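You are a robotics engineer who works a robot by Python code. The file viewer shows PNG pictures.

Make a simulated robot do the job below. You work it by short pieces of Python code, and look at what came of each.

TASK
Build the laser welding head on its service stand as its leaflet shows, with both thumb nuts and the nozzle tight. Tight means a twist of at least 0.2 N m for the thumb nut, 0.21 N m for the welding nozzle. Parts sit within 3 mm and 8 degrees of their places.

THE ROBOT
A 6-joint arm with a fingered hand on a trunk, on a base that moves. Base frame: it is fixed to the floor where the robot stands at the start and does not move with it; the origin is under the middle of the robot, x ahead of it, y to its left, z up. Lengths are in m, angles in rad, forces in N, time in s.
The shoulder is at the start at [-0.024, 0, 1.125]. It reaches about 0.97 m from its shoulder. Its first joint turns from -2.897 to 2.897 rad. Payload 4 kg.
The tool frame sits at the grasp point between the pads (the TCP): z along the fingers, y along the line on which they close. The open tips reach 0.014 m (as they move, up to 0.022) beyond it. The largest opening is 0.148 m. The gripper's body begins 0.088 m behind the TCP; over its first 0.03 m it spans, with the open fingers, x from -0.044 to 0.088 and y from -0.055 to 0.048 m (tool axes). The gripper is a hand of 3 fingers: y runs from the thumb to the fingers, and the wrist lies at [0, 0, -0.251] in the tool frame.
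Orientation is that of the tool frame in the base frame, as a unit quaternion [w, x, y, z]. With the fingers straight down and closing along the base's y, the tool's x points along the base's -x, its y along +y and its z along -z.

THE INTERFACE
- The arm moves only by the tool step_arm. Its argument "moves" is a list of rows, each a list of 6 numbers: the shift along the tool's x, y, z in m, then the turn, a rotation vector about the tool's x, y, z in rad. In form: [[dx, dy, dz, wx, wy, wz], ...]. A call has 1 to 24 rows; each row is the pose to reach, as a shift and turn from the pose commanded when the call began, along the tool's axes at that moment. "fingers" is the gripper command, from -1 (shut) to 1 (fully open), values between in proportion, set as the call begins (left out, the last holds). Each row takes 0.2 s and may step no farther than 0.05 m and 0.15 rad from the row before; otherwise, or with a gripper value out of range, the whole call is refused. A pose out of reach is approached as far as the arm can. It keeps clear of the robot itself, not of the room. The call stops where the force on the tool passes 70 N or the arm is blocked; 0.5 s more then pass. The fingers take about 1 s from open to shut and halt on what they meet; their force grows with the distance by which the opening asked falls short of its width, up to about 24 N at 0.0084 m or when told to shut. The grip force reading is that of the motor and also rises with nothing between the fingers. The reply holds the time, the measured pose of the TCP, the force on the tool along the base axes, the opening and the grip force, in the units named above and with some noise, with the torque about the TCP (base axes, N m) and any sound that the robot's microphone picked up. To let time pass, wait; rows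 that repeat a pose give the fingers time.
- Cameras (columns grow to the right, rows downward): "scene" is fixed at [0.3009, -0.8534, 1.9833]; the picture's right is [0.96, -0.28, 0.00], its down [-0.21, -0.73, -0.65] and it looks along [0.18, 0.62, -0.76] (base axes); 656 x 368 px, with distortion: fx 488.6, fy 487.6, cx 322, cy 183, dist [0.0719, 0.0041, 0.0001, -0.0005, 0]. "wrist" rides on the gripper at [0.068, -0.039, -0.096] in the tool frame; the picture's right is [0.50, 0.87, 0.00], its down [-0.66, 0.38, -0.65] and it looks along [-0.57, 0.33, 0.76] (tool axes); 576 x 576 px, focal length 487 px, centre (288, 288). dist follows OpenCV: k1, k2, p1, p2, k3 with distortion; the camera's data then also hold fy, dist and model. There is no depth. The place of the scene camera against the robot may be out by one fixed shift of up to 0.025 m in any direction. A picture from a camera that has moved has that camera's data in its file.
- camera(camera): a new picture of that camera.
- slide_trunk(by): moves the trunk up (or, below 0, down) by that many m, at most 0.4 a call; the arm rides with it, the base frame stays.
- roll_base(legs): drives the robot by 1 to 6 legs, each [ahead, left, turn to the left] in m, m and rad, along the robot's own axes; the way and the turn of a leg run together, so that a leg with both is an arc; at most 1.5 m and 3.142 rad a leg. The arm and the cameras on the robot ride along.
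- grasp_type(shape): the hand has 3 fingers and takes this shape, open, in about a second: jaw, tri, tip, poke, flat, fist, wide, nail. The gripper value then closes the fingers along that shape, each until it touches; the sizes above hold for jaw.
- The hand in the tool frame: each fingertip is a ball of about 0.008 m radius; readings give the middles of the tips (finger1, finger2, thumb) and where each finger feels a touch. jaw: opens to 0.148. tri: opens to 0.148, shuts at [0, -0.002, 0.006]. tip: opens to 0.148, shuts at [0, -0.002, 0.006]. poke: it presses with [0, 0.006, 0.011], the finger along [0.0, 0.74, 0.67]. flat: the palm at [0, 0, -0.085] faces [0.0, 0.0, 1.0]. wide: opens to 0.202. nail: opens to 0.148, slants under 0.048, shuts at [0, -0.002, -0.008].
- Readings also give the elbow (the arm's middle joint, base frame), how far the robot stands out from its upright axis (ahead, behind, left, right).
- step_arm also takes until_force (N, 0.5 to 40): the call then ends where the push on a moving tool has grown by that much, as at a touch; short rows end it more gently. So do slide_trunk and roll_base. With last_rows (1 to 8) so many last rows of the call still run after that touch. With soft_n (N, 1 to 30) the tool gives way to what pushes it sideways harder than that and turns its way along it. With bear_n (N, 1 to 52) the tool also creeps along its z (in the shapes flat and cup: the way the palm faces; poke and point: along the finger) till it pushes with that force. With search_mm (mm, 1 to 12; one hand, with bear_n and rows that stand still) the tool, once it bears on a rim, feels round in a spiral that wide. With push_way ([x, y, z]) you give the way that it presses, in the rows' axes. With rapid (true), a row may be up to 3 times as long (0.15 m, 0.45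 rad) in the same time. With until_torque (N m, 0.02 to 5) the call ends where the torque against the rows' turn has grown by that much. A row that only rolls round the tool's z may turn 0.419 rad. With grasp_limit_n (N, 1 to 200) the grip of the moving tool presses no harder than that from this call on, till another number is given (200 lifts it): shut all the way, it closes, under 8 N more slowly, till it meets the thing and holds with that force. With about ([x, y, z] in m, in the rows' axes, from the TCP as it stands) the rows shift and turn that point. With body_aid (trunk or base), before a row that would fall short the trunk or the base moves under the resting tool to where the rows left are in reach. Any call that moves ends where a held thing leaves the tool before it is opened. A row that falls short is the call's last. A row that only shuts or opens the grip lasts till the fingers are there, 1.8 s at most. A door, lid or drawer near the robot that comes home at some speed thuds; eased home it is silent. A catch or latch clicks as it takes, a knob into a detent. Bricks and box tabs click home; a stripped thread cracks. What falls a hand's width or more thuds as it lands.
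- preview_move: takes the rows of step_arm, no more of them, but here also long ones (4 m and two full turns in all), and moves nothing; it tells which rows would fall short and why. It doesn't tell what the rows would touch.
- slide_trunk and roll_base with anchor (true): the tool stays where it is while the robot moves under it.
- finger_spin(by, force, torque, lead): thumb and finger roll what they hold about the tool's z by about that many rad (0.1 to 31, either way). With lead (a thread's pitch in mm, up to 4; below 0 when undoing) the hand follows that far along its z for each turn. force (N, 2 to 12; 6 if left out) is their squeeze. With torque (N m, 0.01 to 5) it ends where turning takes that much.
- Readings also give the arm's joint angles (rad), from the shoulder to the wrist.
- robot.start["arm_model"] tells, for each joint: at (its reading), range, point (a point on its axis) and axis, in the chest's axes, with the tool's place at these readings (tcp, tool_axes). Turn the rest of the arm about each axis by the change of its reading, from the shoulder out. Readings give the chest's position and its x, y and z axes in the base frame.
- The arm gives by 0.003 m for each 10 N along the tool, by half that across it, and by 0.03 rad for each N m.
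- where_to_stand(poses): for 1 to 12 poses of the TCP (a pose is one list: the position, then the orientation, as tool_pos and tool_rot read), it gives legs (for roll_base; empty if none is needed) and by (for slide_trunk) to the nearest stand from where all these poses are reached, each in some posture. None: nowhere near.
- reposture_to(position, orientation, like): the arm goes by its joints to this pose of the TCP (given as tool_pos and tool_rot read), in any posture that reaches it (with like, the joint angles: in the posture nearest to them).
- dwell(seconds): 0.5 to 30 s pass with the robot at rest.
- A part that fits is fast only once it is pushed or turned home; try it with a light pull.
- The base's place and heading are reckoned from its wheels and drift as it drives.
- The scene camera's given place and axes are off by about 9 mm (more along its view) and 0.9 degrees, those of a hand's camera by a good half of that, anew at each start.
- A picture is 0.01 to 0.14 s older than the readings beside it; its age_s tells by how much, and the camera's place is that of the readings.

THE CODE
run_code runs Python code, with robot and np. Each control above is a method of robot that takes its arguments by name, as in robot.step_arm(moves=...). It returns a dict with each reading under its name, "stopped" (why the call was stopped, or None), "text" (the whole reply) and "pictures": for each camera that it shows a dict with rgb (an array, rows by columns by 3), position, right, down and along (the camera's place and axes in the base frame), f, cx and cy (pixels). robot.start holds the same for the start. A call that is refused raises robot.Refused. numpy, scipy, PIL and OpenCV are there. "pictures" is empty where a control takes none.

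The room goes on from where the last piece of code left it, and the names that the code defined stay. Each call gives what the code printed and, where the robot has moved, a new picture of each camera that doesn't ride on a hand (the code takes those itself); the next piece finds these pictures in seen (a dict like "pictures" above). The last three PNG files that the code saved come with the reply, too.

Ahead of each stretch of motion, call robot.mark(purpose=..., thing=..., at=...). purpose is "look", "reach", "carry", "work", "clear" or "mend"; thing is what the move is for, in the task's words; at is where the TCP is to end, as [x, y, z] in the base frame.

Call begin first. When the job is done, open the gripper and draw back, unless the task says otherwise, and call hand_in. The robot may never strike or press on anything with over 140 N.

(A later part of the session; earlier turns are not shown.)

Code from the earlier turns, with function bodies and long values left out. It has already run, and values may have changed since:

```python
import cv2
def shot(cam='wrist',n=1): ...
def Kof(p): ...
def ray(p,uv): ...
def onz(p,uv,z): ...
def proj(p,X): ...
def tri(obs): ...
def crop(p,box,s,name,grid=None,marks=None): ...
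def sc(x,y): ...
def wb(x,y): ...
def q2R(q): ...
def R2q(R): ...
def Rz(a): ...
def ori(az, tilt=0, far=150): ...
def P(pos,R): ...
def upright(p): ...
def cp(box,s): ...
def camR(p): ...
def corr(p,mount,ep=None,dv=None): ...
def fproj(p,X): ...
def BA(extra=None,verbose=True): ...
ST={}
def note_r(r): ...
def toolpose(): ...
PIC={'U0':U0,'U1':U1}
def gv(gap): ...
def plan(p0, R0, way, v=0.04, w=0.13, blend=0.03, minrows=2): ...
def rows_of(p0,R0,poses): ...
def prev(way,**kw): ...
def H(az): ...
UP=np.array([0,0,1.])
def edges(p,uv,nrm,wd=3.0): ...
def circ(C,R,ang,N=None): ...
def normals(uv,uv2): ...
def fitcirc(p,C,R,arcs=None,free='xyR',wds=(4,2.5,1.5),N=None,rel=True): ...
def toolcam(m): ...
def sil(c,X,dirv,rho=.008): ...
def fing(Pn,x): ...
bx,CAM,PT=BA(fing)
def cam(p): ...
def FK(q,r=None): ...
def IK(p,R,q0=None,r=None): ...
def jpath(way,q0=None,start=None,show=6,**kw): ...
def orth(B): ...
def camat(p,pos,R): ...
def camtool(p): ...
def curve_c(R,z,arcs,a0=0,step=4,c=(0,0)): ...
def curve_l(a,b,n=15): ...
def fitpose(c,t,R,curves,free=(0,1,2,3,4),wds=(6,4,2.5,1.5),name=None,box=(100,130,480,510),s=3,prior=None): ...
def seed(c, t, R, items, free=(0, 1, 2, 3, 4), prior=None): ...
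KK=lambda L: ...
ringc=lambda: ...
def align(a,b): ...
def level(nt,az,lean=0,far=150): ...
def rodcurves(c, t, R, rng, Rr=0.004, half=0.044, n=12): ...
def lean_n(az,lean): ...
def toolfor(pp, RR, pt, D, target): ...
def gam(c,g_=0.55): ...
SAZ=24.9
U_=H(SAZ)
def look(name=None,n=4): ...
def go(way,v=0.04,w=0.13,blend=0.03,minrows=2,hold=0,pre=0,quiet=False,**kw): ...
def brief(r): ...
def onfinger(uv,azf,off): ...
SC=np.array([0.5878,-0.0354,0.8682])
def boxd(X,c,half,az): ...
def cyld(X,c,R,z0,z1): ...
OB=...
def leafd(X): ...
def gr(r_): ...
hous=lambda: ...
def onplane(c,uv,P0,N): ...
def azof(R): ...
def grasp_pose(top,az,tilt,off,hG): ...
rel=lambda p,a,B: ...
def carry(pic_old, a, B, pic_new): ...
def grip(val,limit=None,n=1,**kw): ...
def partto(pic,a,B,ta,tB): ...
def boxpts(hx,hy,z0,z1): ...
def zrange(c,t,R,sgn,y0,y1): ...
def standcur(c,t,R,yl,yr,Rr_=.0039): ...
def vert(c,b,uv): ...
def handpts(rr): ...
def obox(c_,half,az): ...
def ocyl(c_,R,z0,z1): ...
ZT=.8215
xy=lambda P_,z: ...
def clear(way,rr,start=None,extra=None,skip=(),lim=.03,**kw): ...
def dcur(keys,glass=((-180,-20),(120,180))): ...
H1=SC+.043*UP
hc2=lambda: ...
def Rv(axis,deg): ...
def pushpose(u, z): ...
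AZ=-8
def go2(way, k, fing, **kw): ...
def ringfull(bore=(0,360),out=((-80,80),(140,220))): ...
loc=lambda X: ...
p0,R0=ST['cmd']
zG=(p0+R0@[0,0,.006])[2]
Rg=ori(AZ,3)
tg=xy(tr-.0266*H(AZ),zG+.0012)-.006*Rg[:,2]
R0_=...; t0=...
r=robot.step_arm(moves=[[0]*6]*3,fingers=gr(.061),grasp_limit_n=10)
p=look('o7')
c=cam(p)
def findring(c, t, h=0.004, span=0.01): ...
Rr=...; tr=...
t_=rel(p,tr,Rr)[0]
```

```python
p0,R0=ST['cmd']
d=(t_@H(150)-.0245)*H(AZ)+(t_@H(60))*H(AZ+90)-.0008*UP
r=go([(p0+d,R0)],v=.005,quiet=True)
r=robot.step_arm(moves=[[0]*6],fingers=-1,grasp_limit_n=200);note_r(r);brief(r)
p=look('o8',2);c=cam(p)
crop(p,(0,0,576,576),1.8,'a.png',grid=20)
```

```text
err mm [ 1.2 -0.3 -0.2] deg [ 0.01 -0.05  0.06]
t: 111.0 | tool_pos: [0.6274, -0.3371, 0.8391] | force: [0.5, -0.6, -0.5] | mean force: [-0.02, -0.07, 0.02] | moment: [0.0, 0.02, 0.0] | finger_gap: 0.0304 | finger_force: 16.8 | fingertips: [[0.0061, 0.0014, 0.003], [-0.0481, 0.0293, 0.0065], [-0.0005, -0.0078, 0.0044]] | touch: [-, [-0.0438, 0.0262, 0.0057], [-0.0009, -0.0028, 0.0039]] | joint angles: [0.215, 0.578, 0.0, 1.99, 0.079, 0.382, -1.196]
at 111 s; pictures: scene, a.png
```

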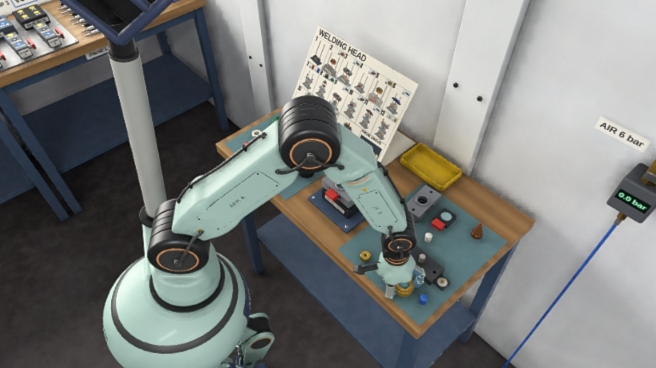

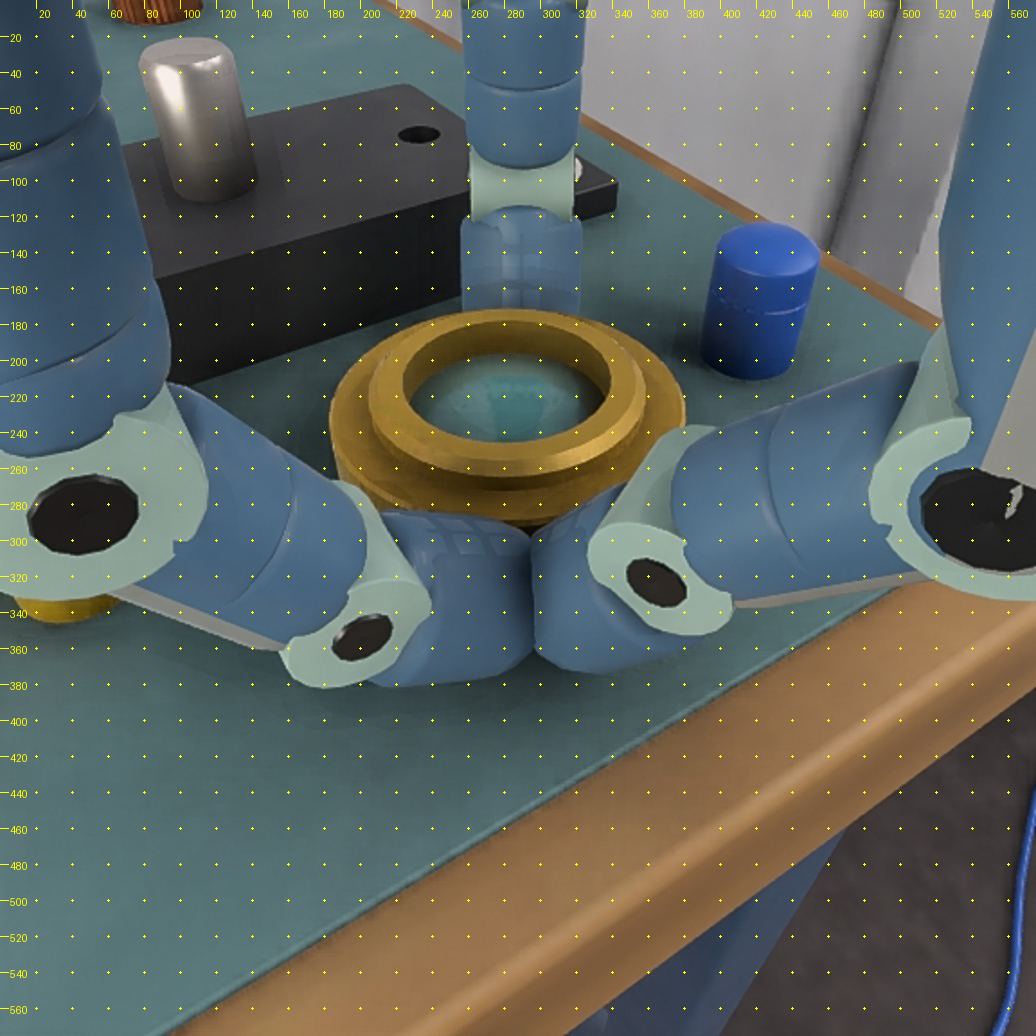

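```python
robot.mark(purpose='carry',thing='gold lens ring',at=[0.563,-0.047,0.93])
K=cp((0,0),1.8)
ringh=lambda:[curve_c(.0148,0,[(0,360)]),curve_c(.0184,0,[(110,250)]),curve_c(.02,-.0015,[(130,230)]),curve_c(.0259,-.0046,[(30,100),(275,330)])]
t0,R0_=seed(c,tr,Rr,[(.0148,0,KK([(403,385),(611,382),(507,322),(507,443)])),(.0259,-.0046,KK([(329,420),(685,412)]))],free=(0,1,2))
tr,Rr=fitpose(c,t0,Rz(AZ),ringh(),wds=(2.5,1.5));print(Rr[:,2],rel(p,tr,Rr)[0])
p0,R0=ST['cmd']
r=go([(p0+.035*UP,R0)],v=.013)
p=look('o9');c=cam(p)
a_,B_=carry(PIC['o8'],tr,Rr,p)
tr,Rr=fitpose(c,a_,B_,ringh(),wds=(4,2.5,1.5),name='a.png',box=(130,110,450,400),s=4);print(Rr[:,2],rel(p,tr,Rr)[0])
```

```text
seed rms 0.86
fit [ 0.6557 -0.3378  0.8439] rot [-0.83  1.66  0.  ] med 0.12 p80 0.24 sd [0.0002 0.     0.0001 0.0019 0.0026]
[0.0307 0.0103 0.9995] [-0.0222  0.0158 -0.0041]
t: 112.2 | tool_pos: [0.628, -0.3384, 0.8743] | force: [-0.1, -0.4, -0.7] | moment: [0.01, 0.01, 0.01] | finger_gap: 0.0293 | finger_force: 23.8 | fingertips: [[0.0059, 0.001, 0.0029], [-0.0467, 0.0289, 0.0057], [-0.0005, -0.0078, 0.0044]] | touch: [-, [-0.0436, 0.0265, 0.0044], [-0.0003, -0.0033, 0.0044]] | joint angles: [0.218, 0.499, 0.0, 1.995, 0.066, 0.457, -1.185]
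  err mm [-0.5 -2.   1.2] deg [-0.12  0.   -0.04]
fit [ 0.6543 -0.3394  0.8805] rot [ 0.52 -0.33  0.  ] med 0.11 p80 0.25 sd [0.0002 0.     0.0001 0.002  0.0026]
[0.0238 0.0042 0.9997] [-0.0215  0.0161 -0.0044]
at 112 s; pictures: scene, a.png
```

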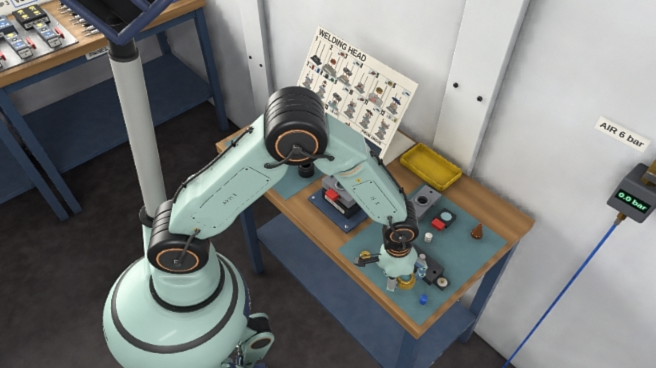

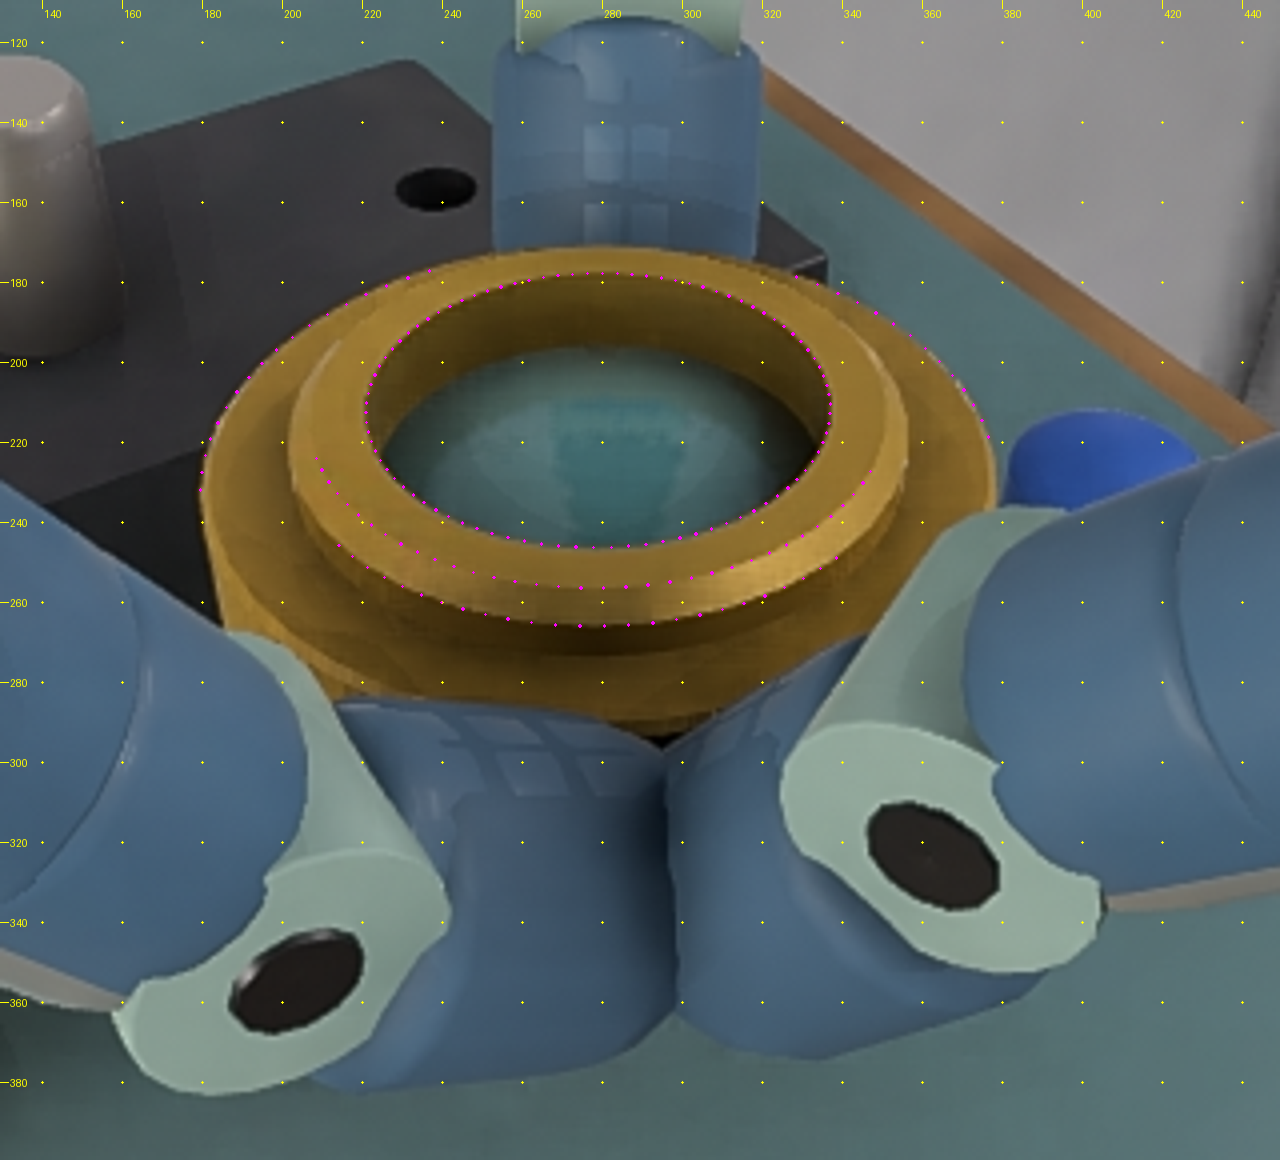

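```python
def ringpts(h):
    an=np.radians(np.arange(0,360,15));return np.array([[.026*np.cos(a),.026*np.sin(a),z] for a in an for z in(-.004,-h)])
def ringgoal(pic,tr,Rr,h,seat,az,lean):
    t_,R_=rel(pic,tr,Rr);B=level(R_[:,2],az,lean);return seat-B@(t_-h*R_[:,2]),B
t_,R_=rel(p,tr,Rr);ex=t_+ringpts(.022)@R_.T
del OB['gold']
for az in (SAZ-8,SAZ-4,SAZ,SAZ+4):
    a,B=ringgoal(p,tr,Rr,.022,H1,az,2.0);clear(None,[.006,.055,.008],start=(a,B),skip=('h1','dr1'),lim=.02)
```

```text
clear {'rodL': (4, 'palm', 0.0), 'rodR': (10, 'palm', 0.0)}
clear {'rodL': (6, 'palm', 0.0), 'rodR': (7, 'palm', 0.0)}
clear {'rodL': (8, 'palm', 0.0), 'rodR': (5, 'palm', 0.0)}
clear {'rodL': (9, 'palm', 0.0), 'rodR': (2, 'palm', 0.0)}
at 112 s; pictures: none, as the robot has not moved
```

```python
AZr=SAZ-3
a,B=ringgoal(p,tr,Rr,.022,H1,AZr,2.0);hov=a+.055*UP
p0,R0=ST['cmd']
way=[(np.array([0.545,-0.19,0.965]),Rz(-12)@B),(hov-.075*U_,B),(hov,B)]
clear(way,[.006,.055,.008],extra=ex,v=.035,blend=.035);jpath(way,v=.035,blend=.035)
r=go(way,v=.035,blend=.035)
p=look('o10');c=cam(p)
a_,B_=carry(PIC['o9'],tr,Rr,p)
tr,Rr=fitpose(c,a_,B_,ringh(),wds=(5,2.5,1.5),name='a.png',box=(0,0,576,576),s=2.5);print(Rr[:,2],rel(p,tr,Rr)[0])
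```

```text
clear {'rodL': (7, 'palm', 13.0), 'rodR': (7, 'palm', 13.0), 'ycap': (28, 'part', 1.25), 'bcap': (28, 'part', 0.0)}
rows 13 bad 0 min|j5| 0.43 max step [0.1  0.07 0.   0.09 0.04 0.03 0.07] end [-0.47  0.2   0.    2.11 -0.12  0.59 -0.87]
t: 115.2 | tool_pos: [0.5664, -0.0479, 0.9821] | force: [-0.2, 0.1, -0.6] | moment: [-0.03, 0.06, -0.01] | finger_gap: 0.0288 | finger_force: 24.0 | fingertips: [[0.0059, 0.001, 0.0029], [-0.0467, 0.0289, 0.0057], [-0.0005, -0.0078, 0.0044]] | touch: [-, [-0.0433, 0.0278, 0.0054], [-0.0004, -0.0033, 0.0044]] | joint angles: [-0.463, 0.206, 0.0, 2.105, -0.103, 0.595, -0.89]
  err mm [2.3 0.4 1.1] deg [ 0.32  0.33 -0.28]
fit [ 0.5889 -0.035   0.9888] rot [ 0.34 -0.17  0.  ] med 0.11 p80 0.22 sd [0.0002 0.0001 0.0001 0.0019 0.0025]
[-0.0274 -0.0251  0.9993] [-0.0214  0.0161 -0.0043]
at 115 s; pictures: scene, a.png
```

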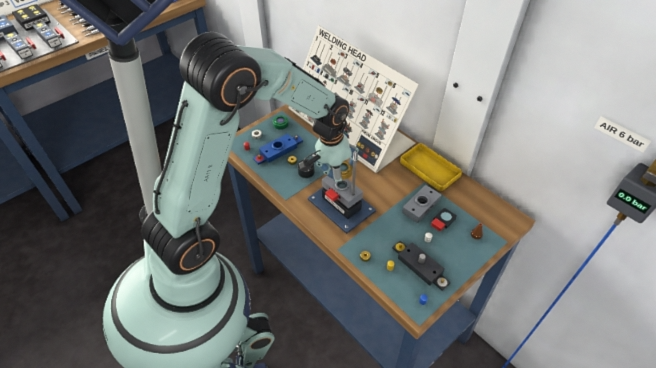

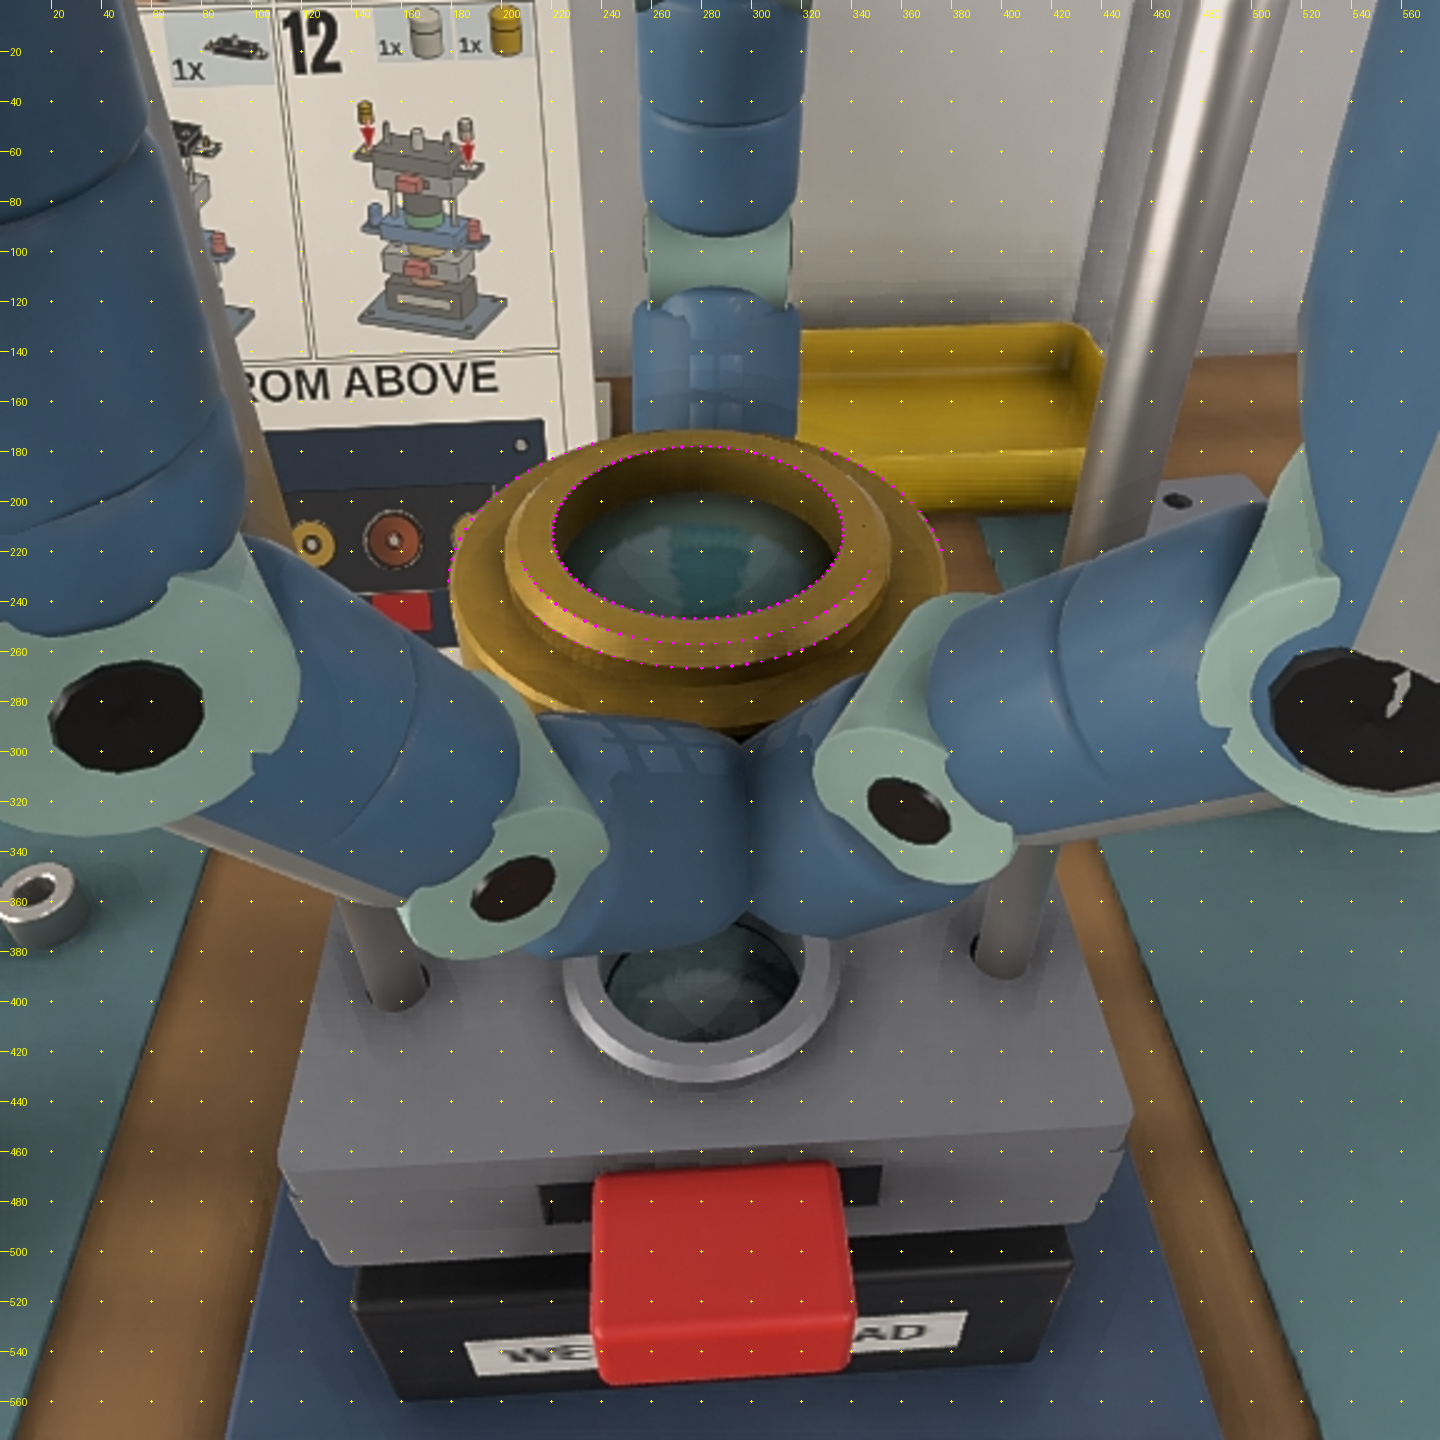

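```python
K=cp((0,0),2.5)
t0,R0_=seed(c,H1,Rz(SAZ),[('l',[-.028,.05,0],[-.028,-.05,0],KK([(300,1171),(1110,1126)])),('l',[-.028,-.0556,0],[.028,-.0556,0],KK([(1125,1080),(1065,900)])),('l',[-.028,.0556,0],[.028,.0556,0],KK([(285,1125),(330,920)])),(.0148,.004,KK([(700,1042)])),(.02,.0025,KK([(700,1082)]))],free=(0,1,2,5))
cur=[curve_l([-.028,.05,0],[-.028,-.05,0],40),curve_l([-.024,-.0556,0],[.006,-.0556,0],15),curve_l([-.024,.0556,0],[.006,.0556,0],15),curve_c(.0148,.004,[(120,240)]),curve_c(.02,.0025,[(110,250)])]+rodcurves(c,t0,R0_,{-1:[(.08,.115,(1,-1)),(.002,.015,(1,-1))],1:[(.002,.012,(1,-1))]},.0039,n=15)
th1,Rh1=fitpose(c,t0,R0_,cur,free=(0,1,2,5),wds=(3,2,1.5),name='b.png',box=(90,300,480,500),s=3.5)
pp,RR=camtool(p);bot=tr-.022*Rr[:,2];print('off',Rz(SAZ).T@(bot-th1))
D=align(Rr[:,2],lean_n(SAZ,1.2));a,B=toolfor(pp,RR,bot,D,th1)
clear([(a,B)],[.006,.055,.008],skip=('h1','dr1'),lim=.02)
r=go([(a+.009*UP,B)],v=.02,quiet=True)
r=go([(a-.004*UP,B)],v=.004,until_force=5)
p=look('o11');c=cam(p)
a_,B_=carry(PIC['o10'],tr,Rr,p)
tr,Rr=fitpose(c,a_,B_,ringh(),wds=(5,2.5,1.5),name='a.png',box=(0,0,576,576),s=2.5);print(Rr[:,2],rel(p,tr,Rr)[0])
```

```text
seed rms 0.14
fit [ 0.5886 -0.0339  0.9125] rot [0.   0.   0.01] med 0.12 p80 0.24 sd [0.     0.     0.0001 0.0012]
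off [ 0.0007 -0.0009  0.0543]
clear {'rodL': (4, 'palm', 2.0), 'rodR': (4, 'palm', 0.0)}
  err mm [-0.4 -0.8 -0. ] deg [-0.02 -0.12 -0.  ]
t: 118.2 | tool_pos: [0.564, -0.0469, 0.9274] | force: [0.4, 0.0, 0.1] | moment: [0.01, 0.04, 0.0] | finger_gap: 0.0285 | finger_force: 23.9 | fingertips: [[0.0059, 0.001, 0.0029], [-0.0467, 0.0289, 0.0057], [-0.0005, -0.0078, 0.0044]] | touch: [-, [-0.0435, 0.0268, 0.0049], [0.0002, -0.0036, 0.0037]] | joint angles: [-0.466, 0.325, 0.0, 2.129, -0.157, 0.469, -0.831] | stopped in row 5: the force on the tool changed by as much as was asked; the commanded pose now lies on the row's line, as far along as the tool got
  err mm [-0.5 -0.6  3.5] deg [-0.01 -0.1  -0.05]
fit [ 0.587  -0.0352  0.9337] rot [ 0.13 -0.13  0.  ] med 0.1 p80 0.23 sd [0.0002 0.0001 0.0001 0.0023 0.0025]
[-0.0221 -0.0114  0.9997] [-0.0212  0.016  -0.0044]
at 118 s; pictures: scene, b.png, a.png
```

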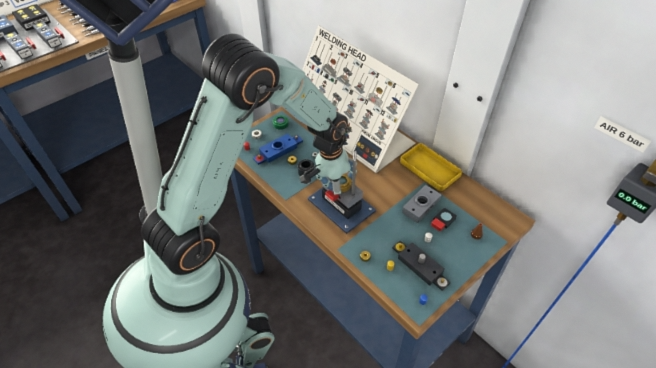

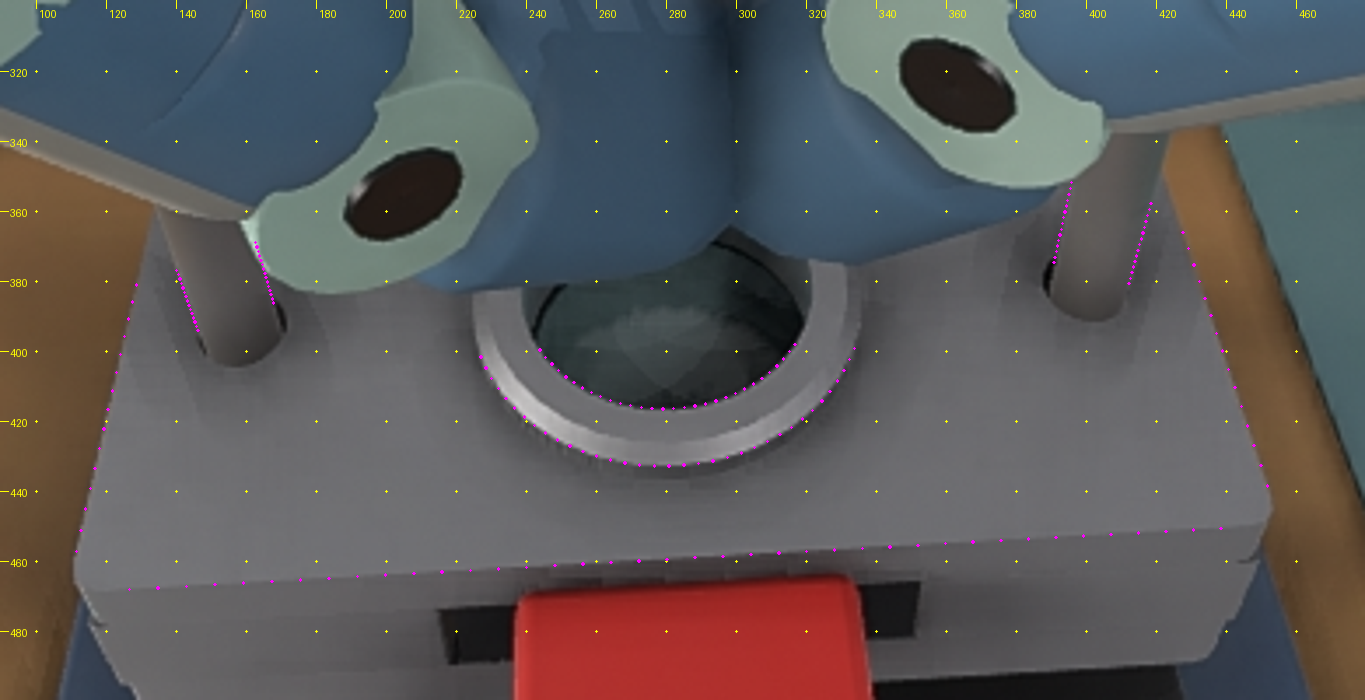

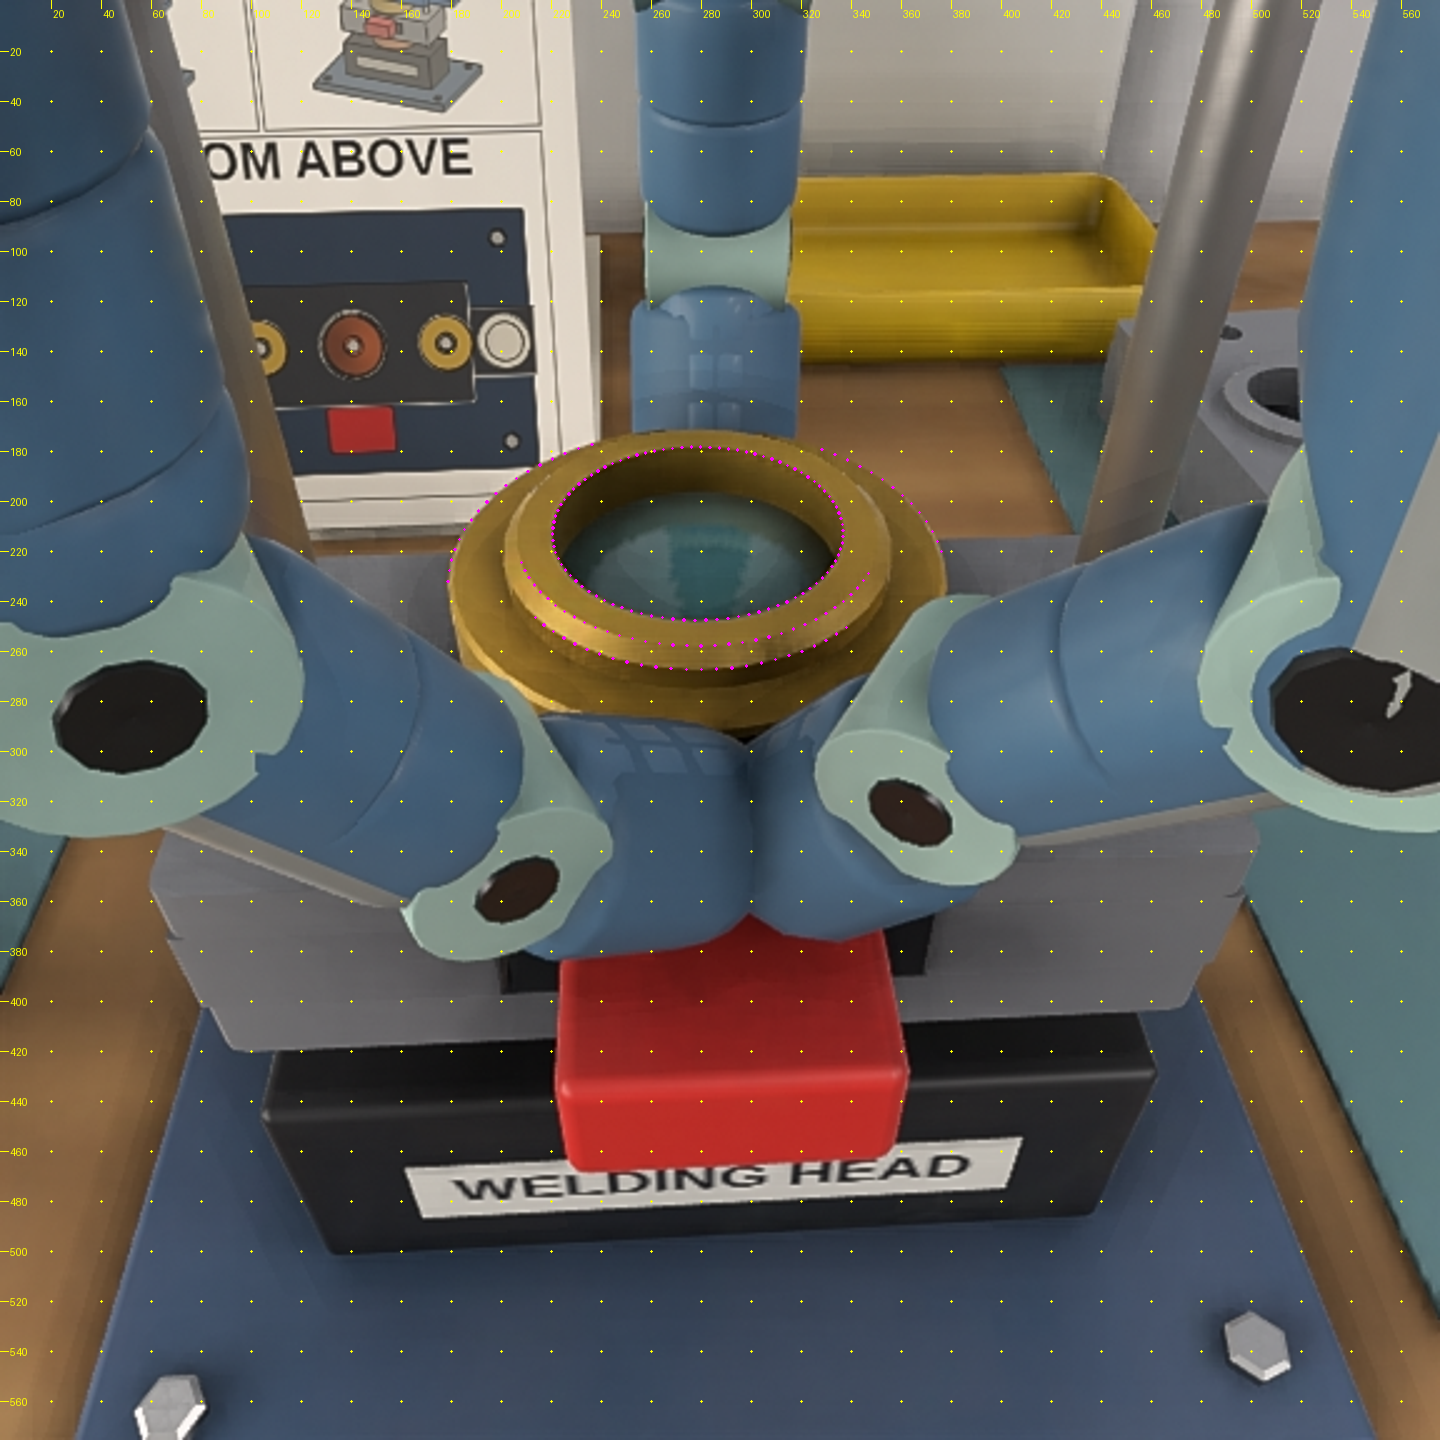

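```python
p0,R0=ST['cmd']
way=[(p0+0.024*UP,R0),(p0+0.03*UP-0.075*U_,R0)]
robot.mark(purpose='clear',thing='gold lens ring',at=way[-1][0].tolist())
r=grip(gr(.060),200)
p=look('o12');c=cam(p)
tr,Rr=fitpose(c,tr,Rz(SAZ),ringfull(out=((30,80),(-80,-30),(140,220))),wds=(6,4,2.5,1.5),name='a.png',box=(0,0,576,576),s=2.5);print(Rr[:,2],rel(p,tr,Rr)[0])
```

```text
t: 123.4 | tool_pos: [0.564, -0.0469, 0.9272] | force: [-0.1, -0.2, 0.4] | mean force: [0.05, 0.08, 0.1] | moment: [0.01, 0.01, 0.02] | finger_gap: 0.1081 | finger_force: 0.0 | fingertips: [[0.0522, 0.0306, 0.0064], [-0.053, 0.0306, 0.0062], [-0.0002, -0.0606, 0.0062]] | joint angles: [-0.466, 0.325, 0.0, 2.129, -0.159, 0.468, -0.831]
fit [ 0.5875 -0.0348  0.9331] rot [0.02 0.26 0.  ] med 0.1 p80 0.23 sd [0.0002 0.0001 0.0002 0.0022 0.0028]
[0.0042 0.0016 1.    ] [-0.0217  0.0164 -0.0039]
at 123 s; pictures: scene, a.png
```

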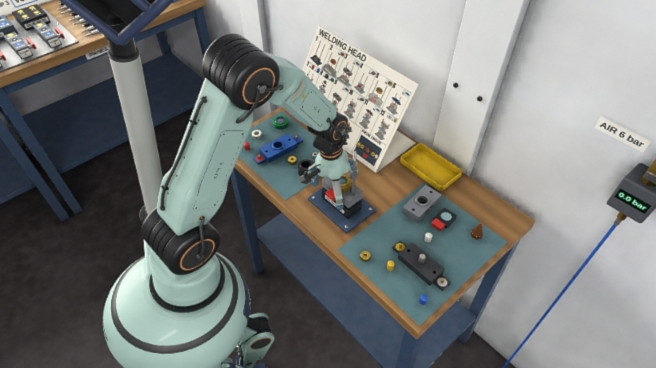

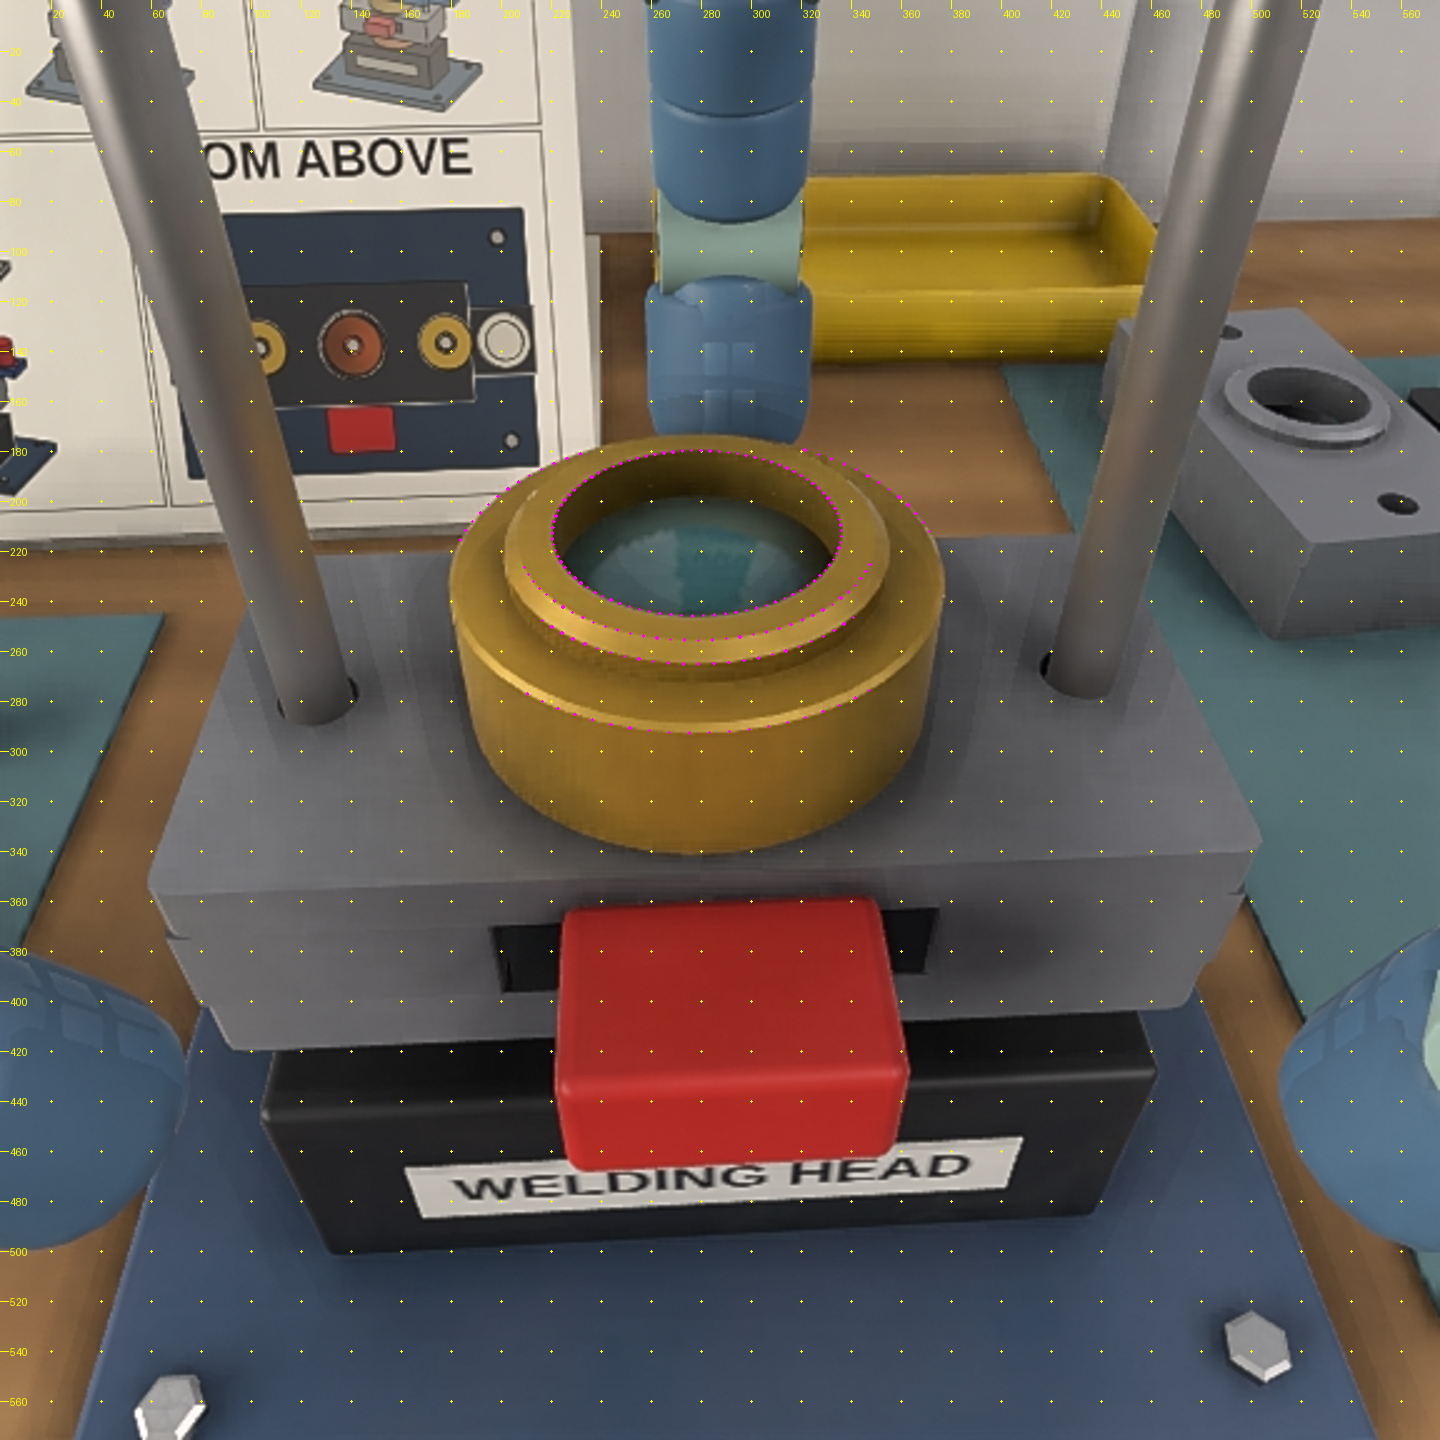

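```python
K=cp((0,0),2.5)
t0,R0_=seed(c,H1,Rz(SAZ),[('l',[-.028,.05,0],[-.028,-.05,0],KK([(180,899),(1235,852)])),('l',[-.028,-.0556,0],[.028,-.0556,0],KK([(1245,800),(1160,630)])),('l',[-.028,.0556,0],[.028,.0556,0],KK([(165,835),(238,630)]))],free=(0,1,2,5))
cur=[curve_l([-.028,.05,0],[-.028,-.05,0],40),curve_l([-.024,-.0556,0],[.01,-.0556,0],15),curve_l([-.024,.0556,0],[.01,.0556,0],15)]+rodcurves(c,t0,R0_,{-1:[(.005,.06,(1,-1))],1:[(.005,.06,(1,-1))]},.0039,n=15)
th1,Rh1=fitpose(c,t0,R0_,cur,free=(0,1,2,5),wds=(3,2,1.5));print('gold over housing',Rz(SAZ).T@(tr-th1))
OB['goldS']=ocyl(SC,.026,H1[2],H1[2]+.022)
AZ=19.7-90;tg,Rg=grasp_pose(xy(PT['blueC'],ZT),AZ,7,.021,.0092+.0037)
clear(None,.06,start=(tg,Rg))
p0,R0=ST['cmd']
way=[(p0+0.024*UP,R0),(p0+0.035*UP-0.085*U_,R0),(np.array([0.45,0.06,0.96]),ori(-20,4)),(tg+.06*UP,Rg)]
clear(way,.06,blend=.015);jpath(way,blend=.015)
```

```text
seed rms 0.1
fit [ 0.5876 -0.0355  0.9116] rot [ 0.    0.   -0.34] med 0.2 p80 0.33 sd [0.     0.     0.0001 0.0011]
gold over housing [0.0003 0.0006 0.0215]
clear {'redcap': (13, 'th0', 0.0), 'nut1': (12, 'f20', 0.0), 'green': (13, 'f10', 0.0), 'blue': (3, 'f20', 0.0)}
clear {'rodL': (5, 'palm', 0.0), 'rodR': (6, 'palm', 0.0), 'h1': (8, 'f20', 0.0), 'dr1': (29, 'f10', 0.0), 'goldS': (-1, 'f20', 0.5)}
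rows 17 bad 0 min|j5| 0.47 max step [0.08 0.09 0.   0.12 0.05 0.06 0.25] end [-1.1   0.79  0.    1.42 -0.25  0.97  1.43]
at 123 s; pictures: none, as the robot has not moved
```

```python
way[0]=(p0+0.024*UP+.001*U_,R0)
robot.mark(purpose='reach',thing='blue cooling block',at=tg.tolist())
r=go(way,blend=.012)
p=look('b1',6);c=cam(p)
crop(p,(0,0,576,576),2.5,'a.png',grid=20)
```

```text
t: 127.3 | tool_pos: [0.4576, 0.2618, 0.8993] | force: [-0.1, -0.1, 0.0] | moment: [-0.01, 0.0, 0.02] | finger_gap: 0.1081 | finger_force: 0.1 | fingertips: [[0.0522, 0.0306, 0.0064], [-0.053, 0.0306, 0.0062], [-0.0002, -0.0606, 0.0062]] | joint angles: [-1.096, 0.792, 0.0, 1.417, -0.253, 0.969, 1.428]
  err mm [ 1.2 -0.3 -0.3] deg [ 0.24 -0.09 -0.02]
at 127 s; pictures: scene, a.png
```

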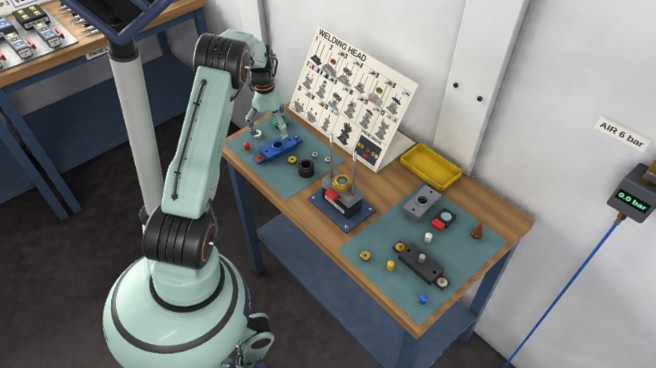

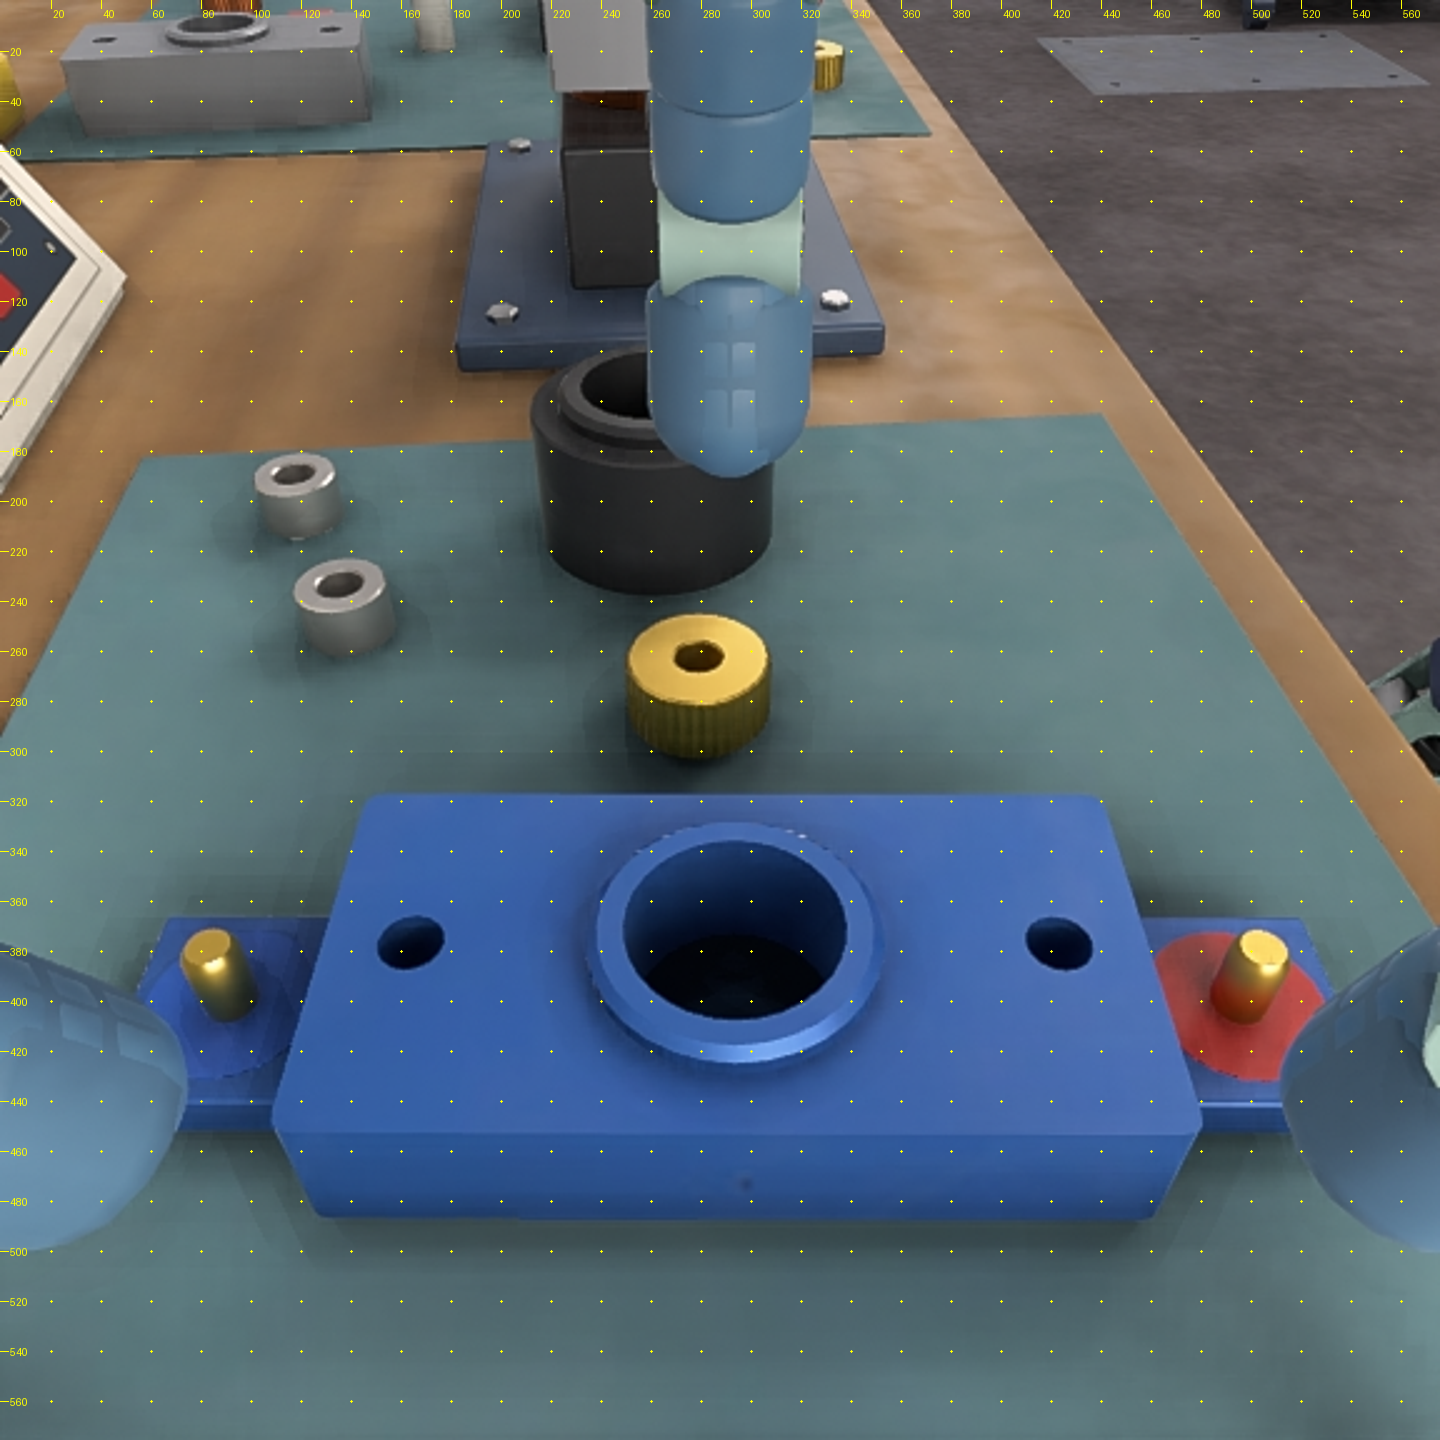

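```python
K=cp((0,0),2.5)
t0,R0_=seed(c,xy(PT['blueC'],.8435),Rz(AZ),[('p',[0,.044,0],K(411,942)),('p',[0,-.044,0],K(1059,943)),(.0148,.004,KK([(623,930),(847,930),(735,840),(735,1019)]))],free=(0,1,2,5))
tb,Rb=fitpose(c,t0,R0_,hous(),free=(0,1,2,5),wds=(2.5,1.5,1.2));print(azof(Rb))
loc=lambda X:(Rb.T@(X-tb)).round(4)
print('front',loc(onz(c,K(735,1133),tb[2])),'back',loc(onz(c,K(735,795),tb[2])),'bottom',loc(onplane(c,K(735,1219),tb+Rb@[-.028,0,0],Rb[:,0])))
for q in [(208,948),(1262,947),(231,1002),(1236,1004)]:print('pin',loc(onplane(c,K(*q),tb,Rb[:,0])))
print('tab',loc(onz(c,K(1200,918),tb[2]-.016)),loc(onz(c,K(1230,1103),tb[2]-.016)),loc(onz(c,K(1303,918),tb[2]-.016)))
AZ=azof(Rb);tg,Rg=grasp_pose(tb,AZ,7,.0215,-.022+.0092+.0037)
r=go([(tg+.025*UP,Rg)],v=.018,quiet=True)
p=look('b2',2);c=cam(p)
tb,Rb=fitpose(c,tb,Rb,hous(),free=(0,1,2,5),wds=(8,5,2.5,1.5))
AZ=azof(Rb);tg,Rg=grasp_pose(tb,AZ,7,.0215,-.022+.0092+.0037);print((ST['cmd'][0]-tg)*1000)
crop(p,(0,0,576,576),1.8,'a.png',grid=20,marks=fproj(c,tb+np.vstack([k[0] for k in hous()])@Rb.T))
```

```text
seed rms 0.21
fit [0.464  0.2417 0.8433] rot [0.   0.   0.01] med 0.07 p80 0.14 sd [0.     0.0001 0.0001 0.0009]
-70.33474220203591
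front [-0.0279  0.0001  0.    ] back [ 0.0277 -0.0002  0.    ] bottom [-0.028 -0.    -0.022]
pin [ 0.      0.072  -0.0014]
pin [-0.     -0.0716 -0.0008]
pin [-0.      0.0723 -0.0141]
pin [ 0.     -0.0719 -0.0142]
tab [ 0.0169 -0.0721 -0.016 ] [-0.0146 -0.0671 -0.016 ] [ 0.0169 -0.088  -0.016 ]
  err mm [-0.6 -0.3  0.7] deg [-0.23  0.1   0.15]
fit [0.4627 0.2415 0.8447] rot [0.  0.  0.1] med 0.08 p80 0.18 sd [0.     0.0001 0.0001 0.001 ]
[-0.0997 -0.1306 24.9803]
at 128 s; pictures: scene, a.png
```

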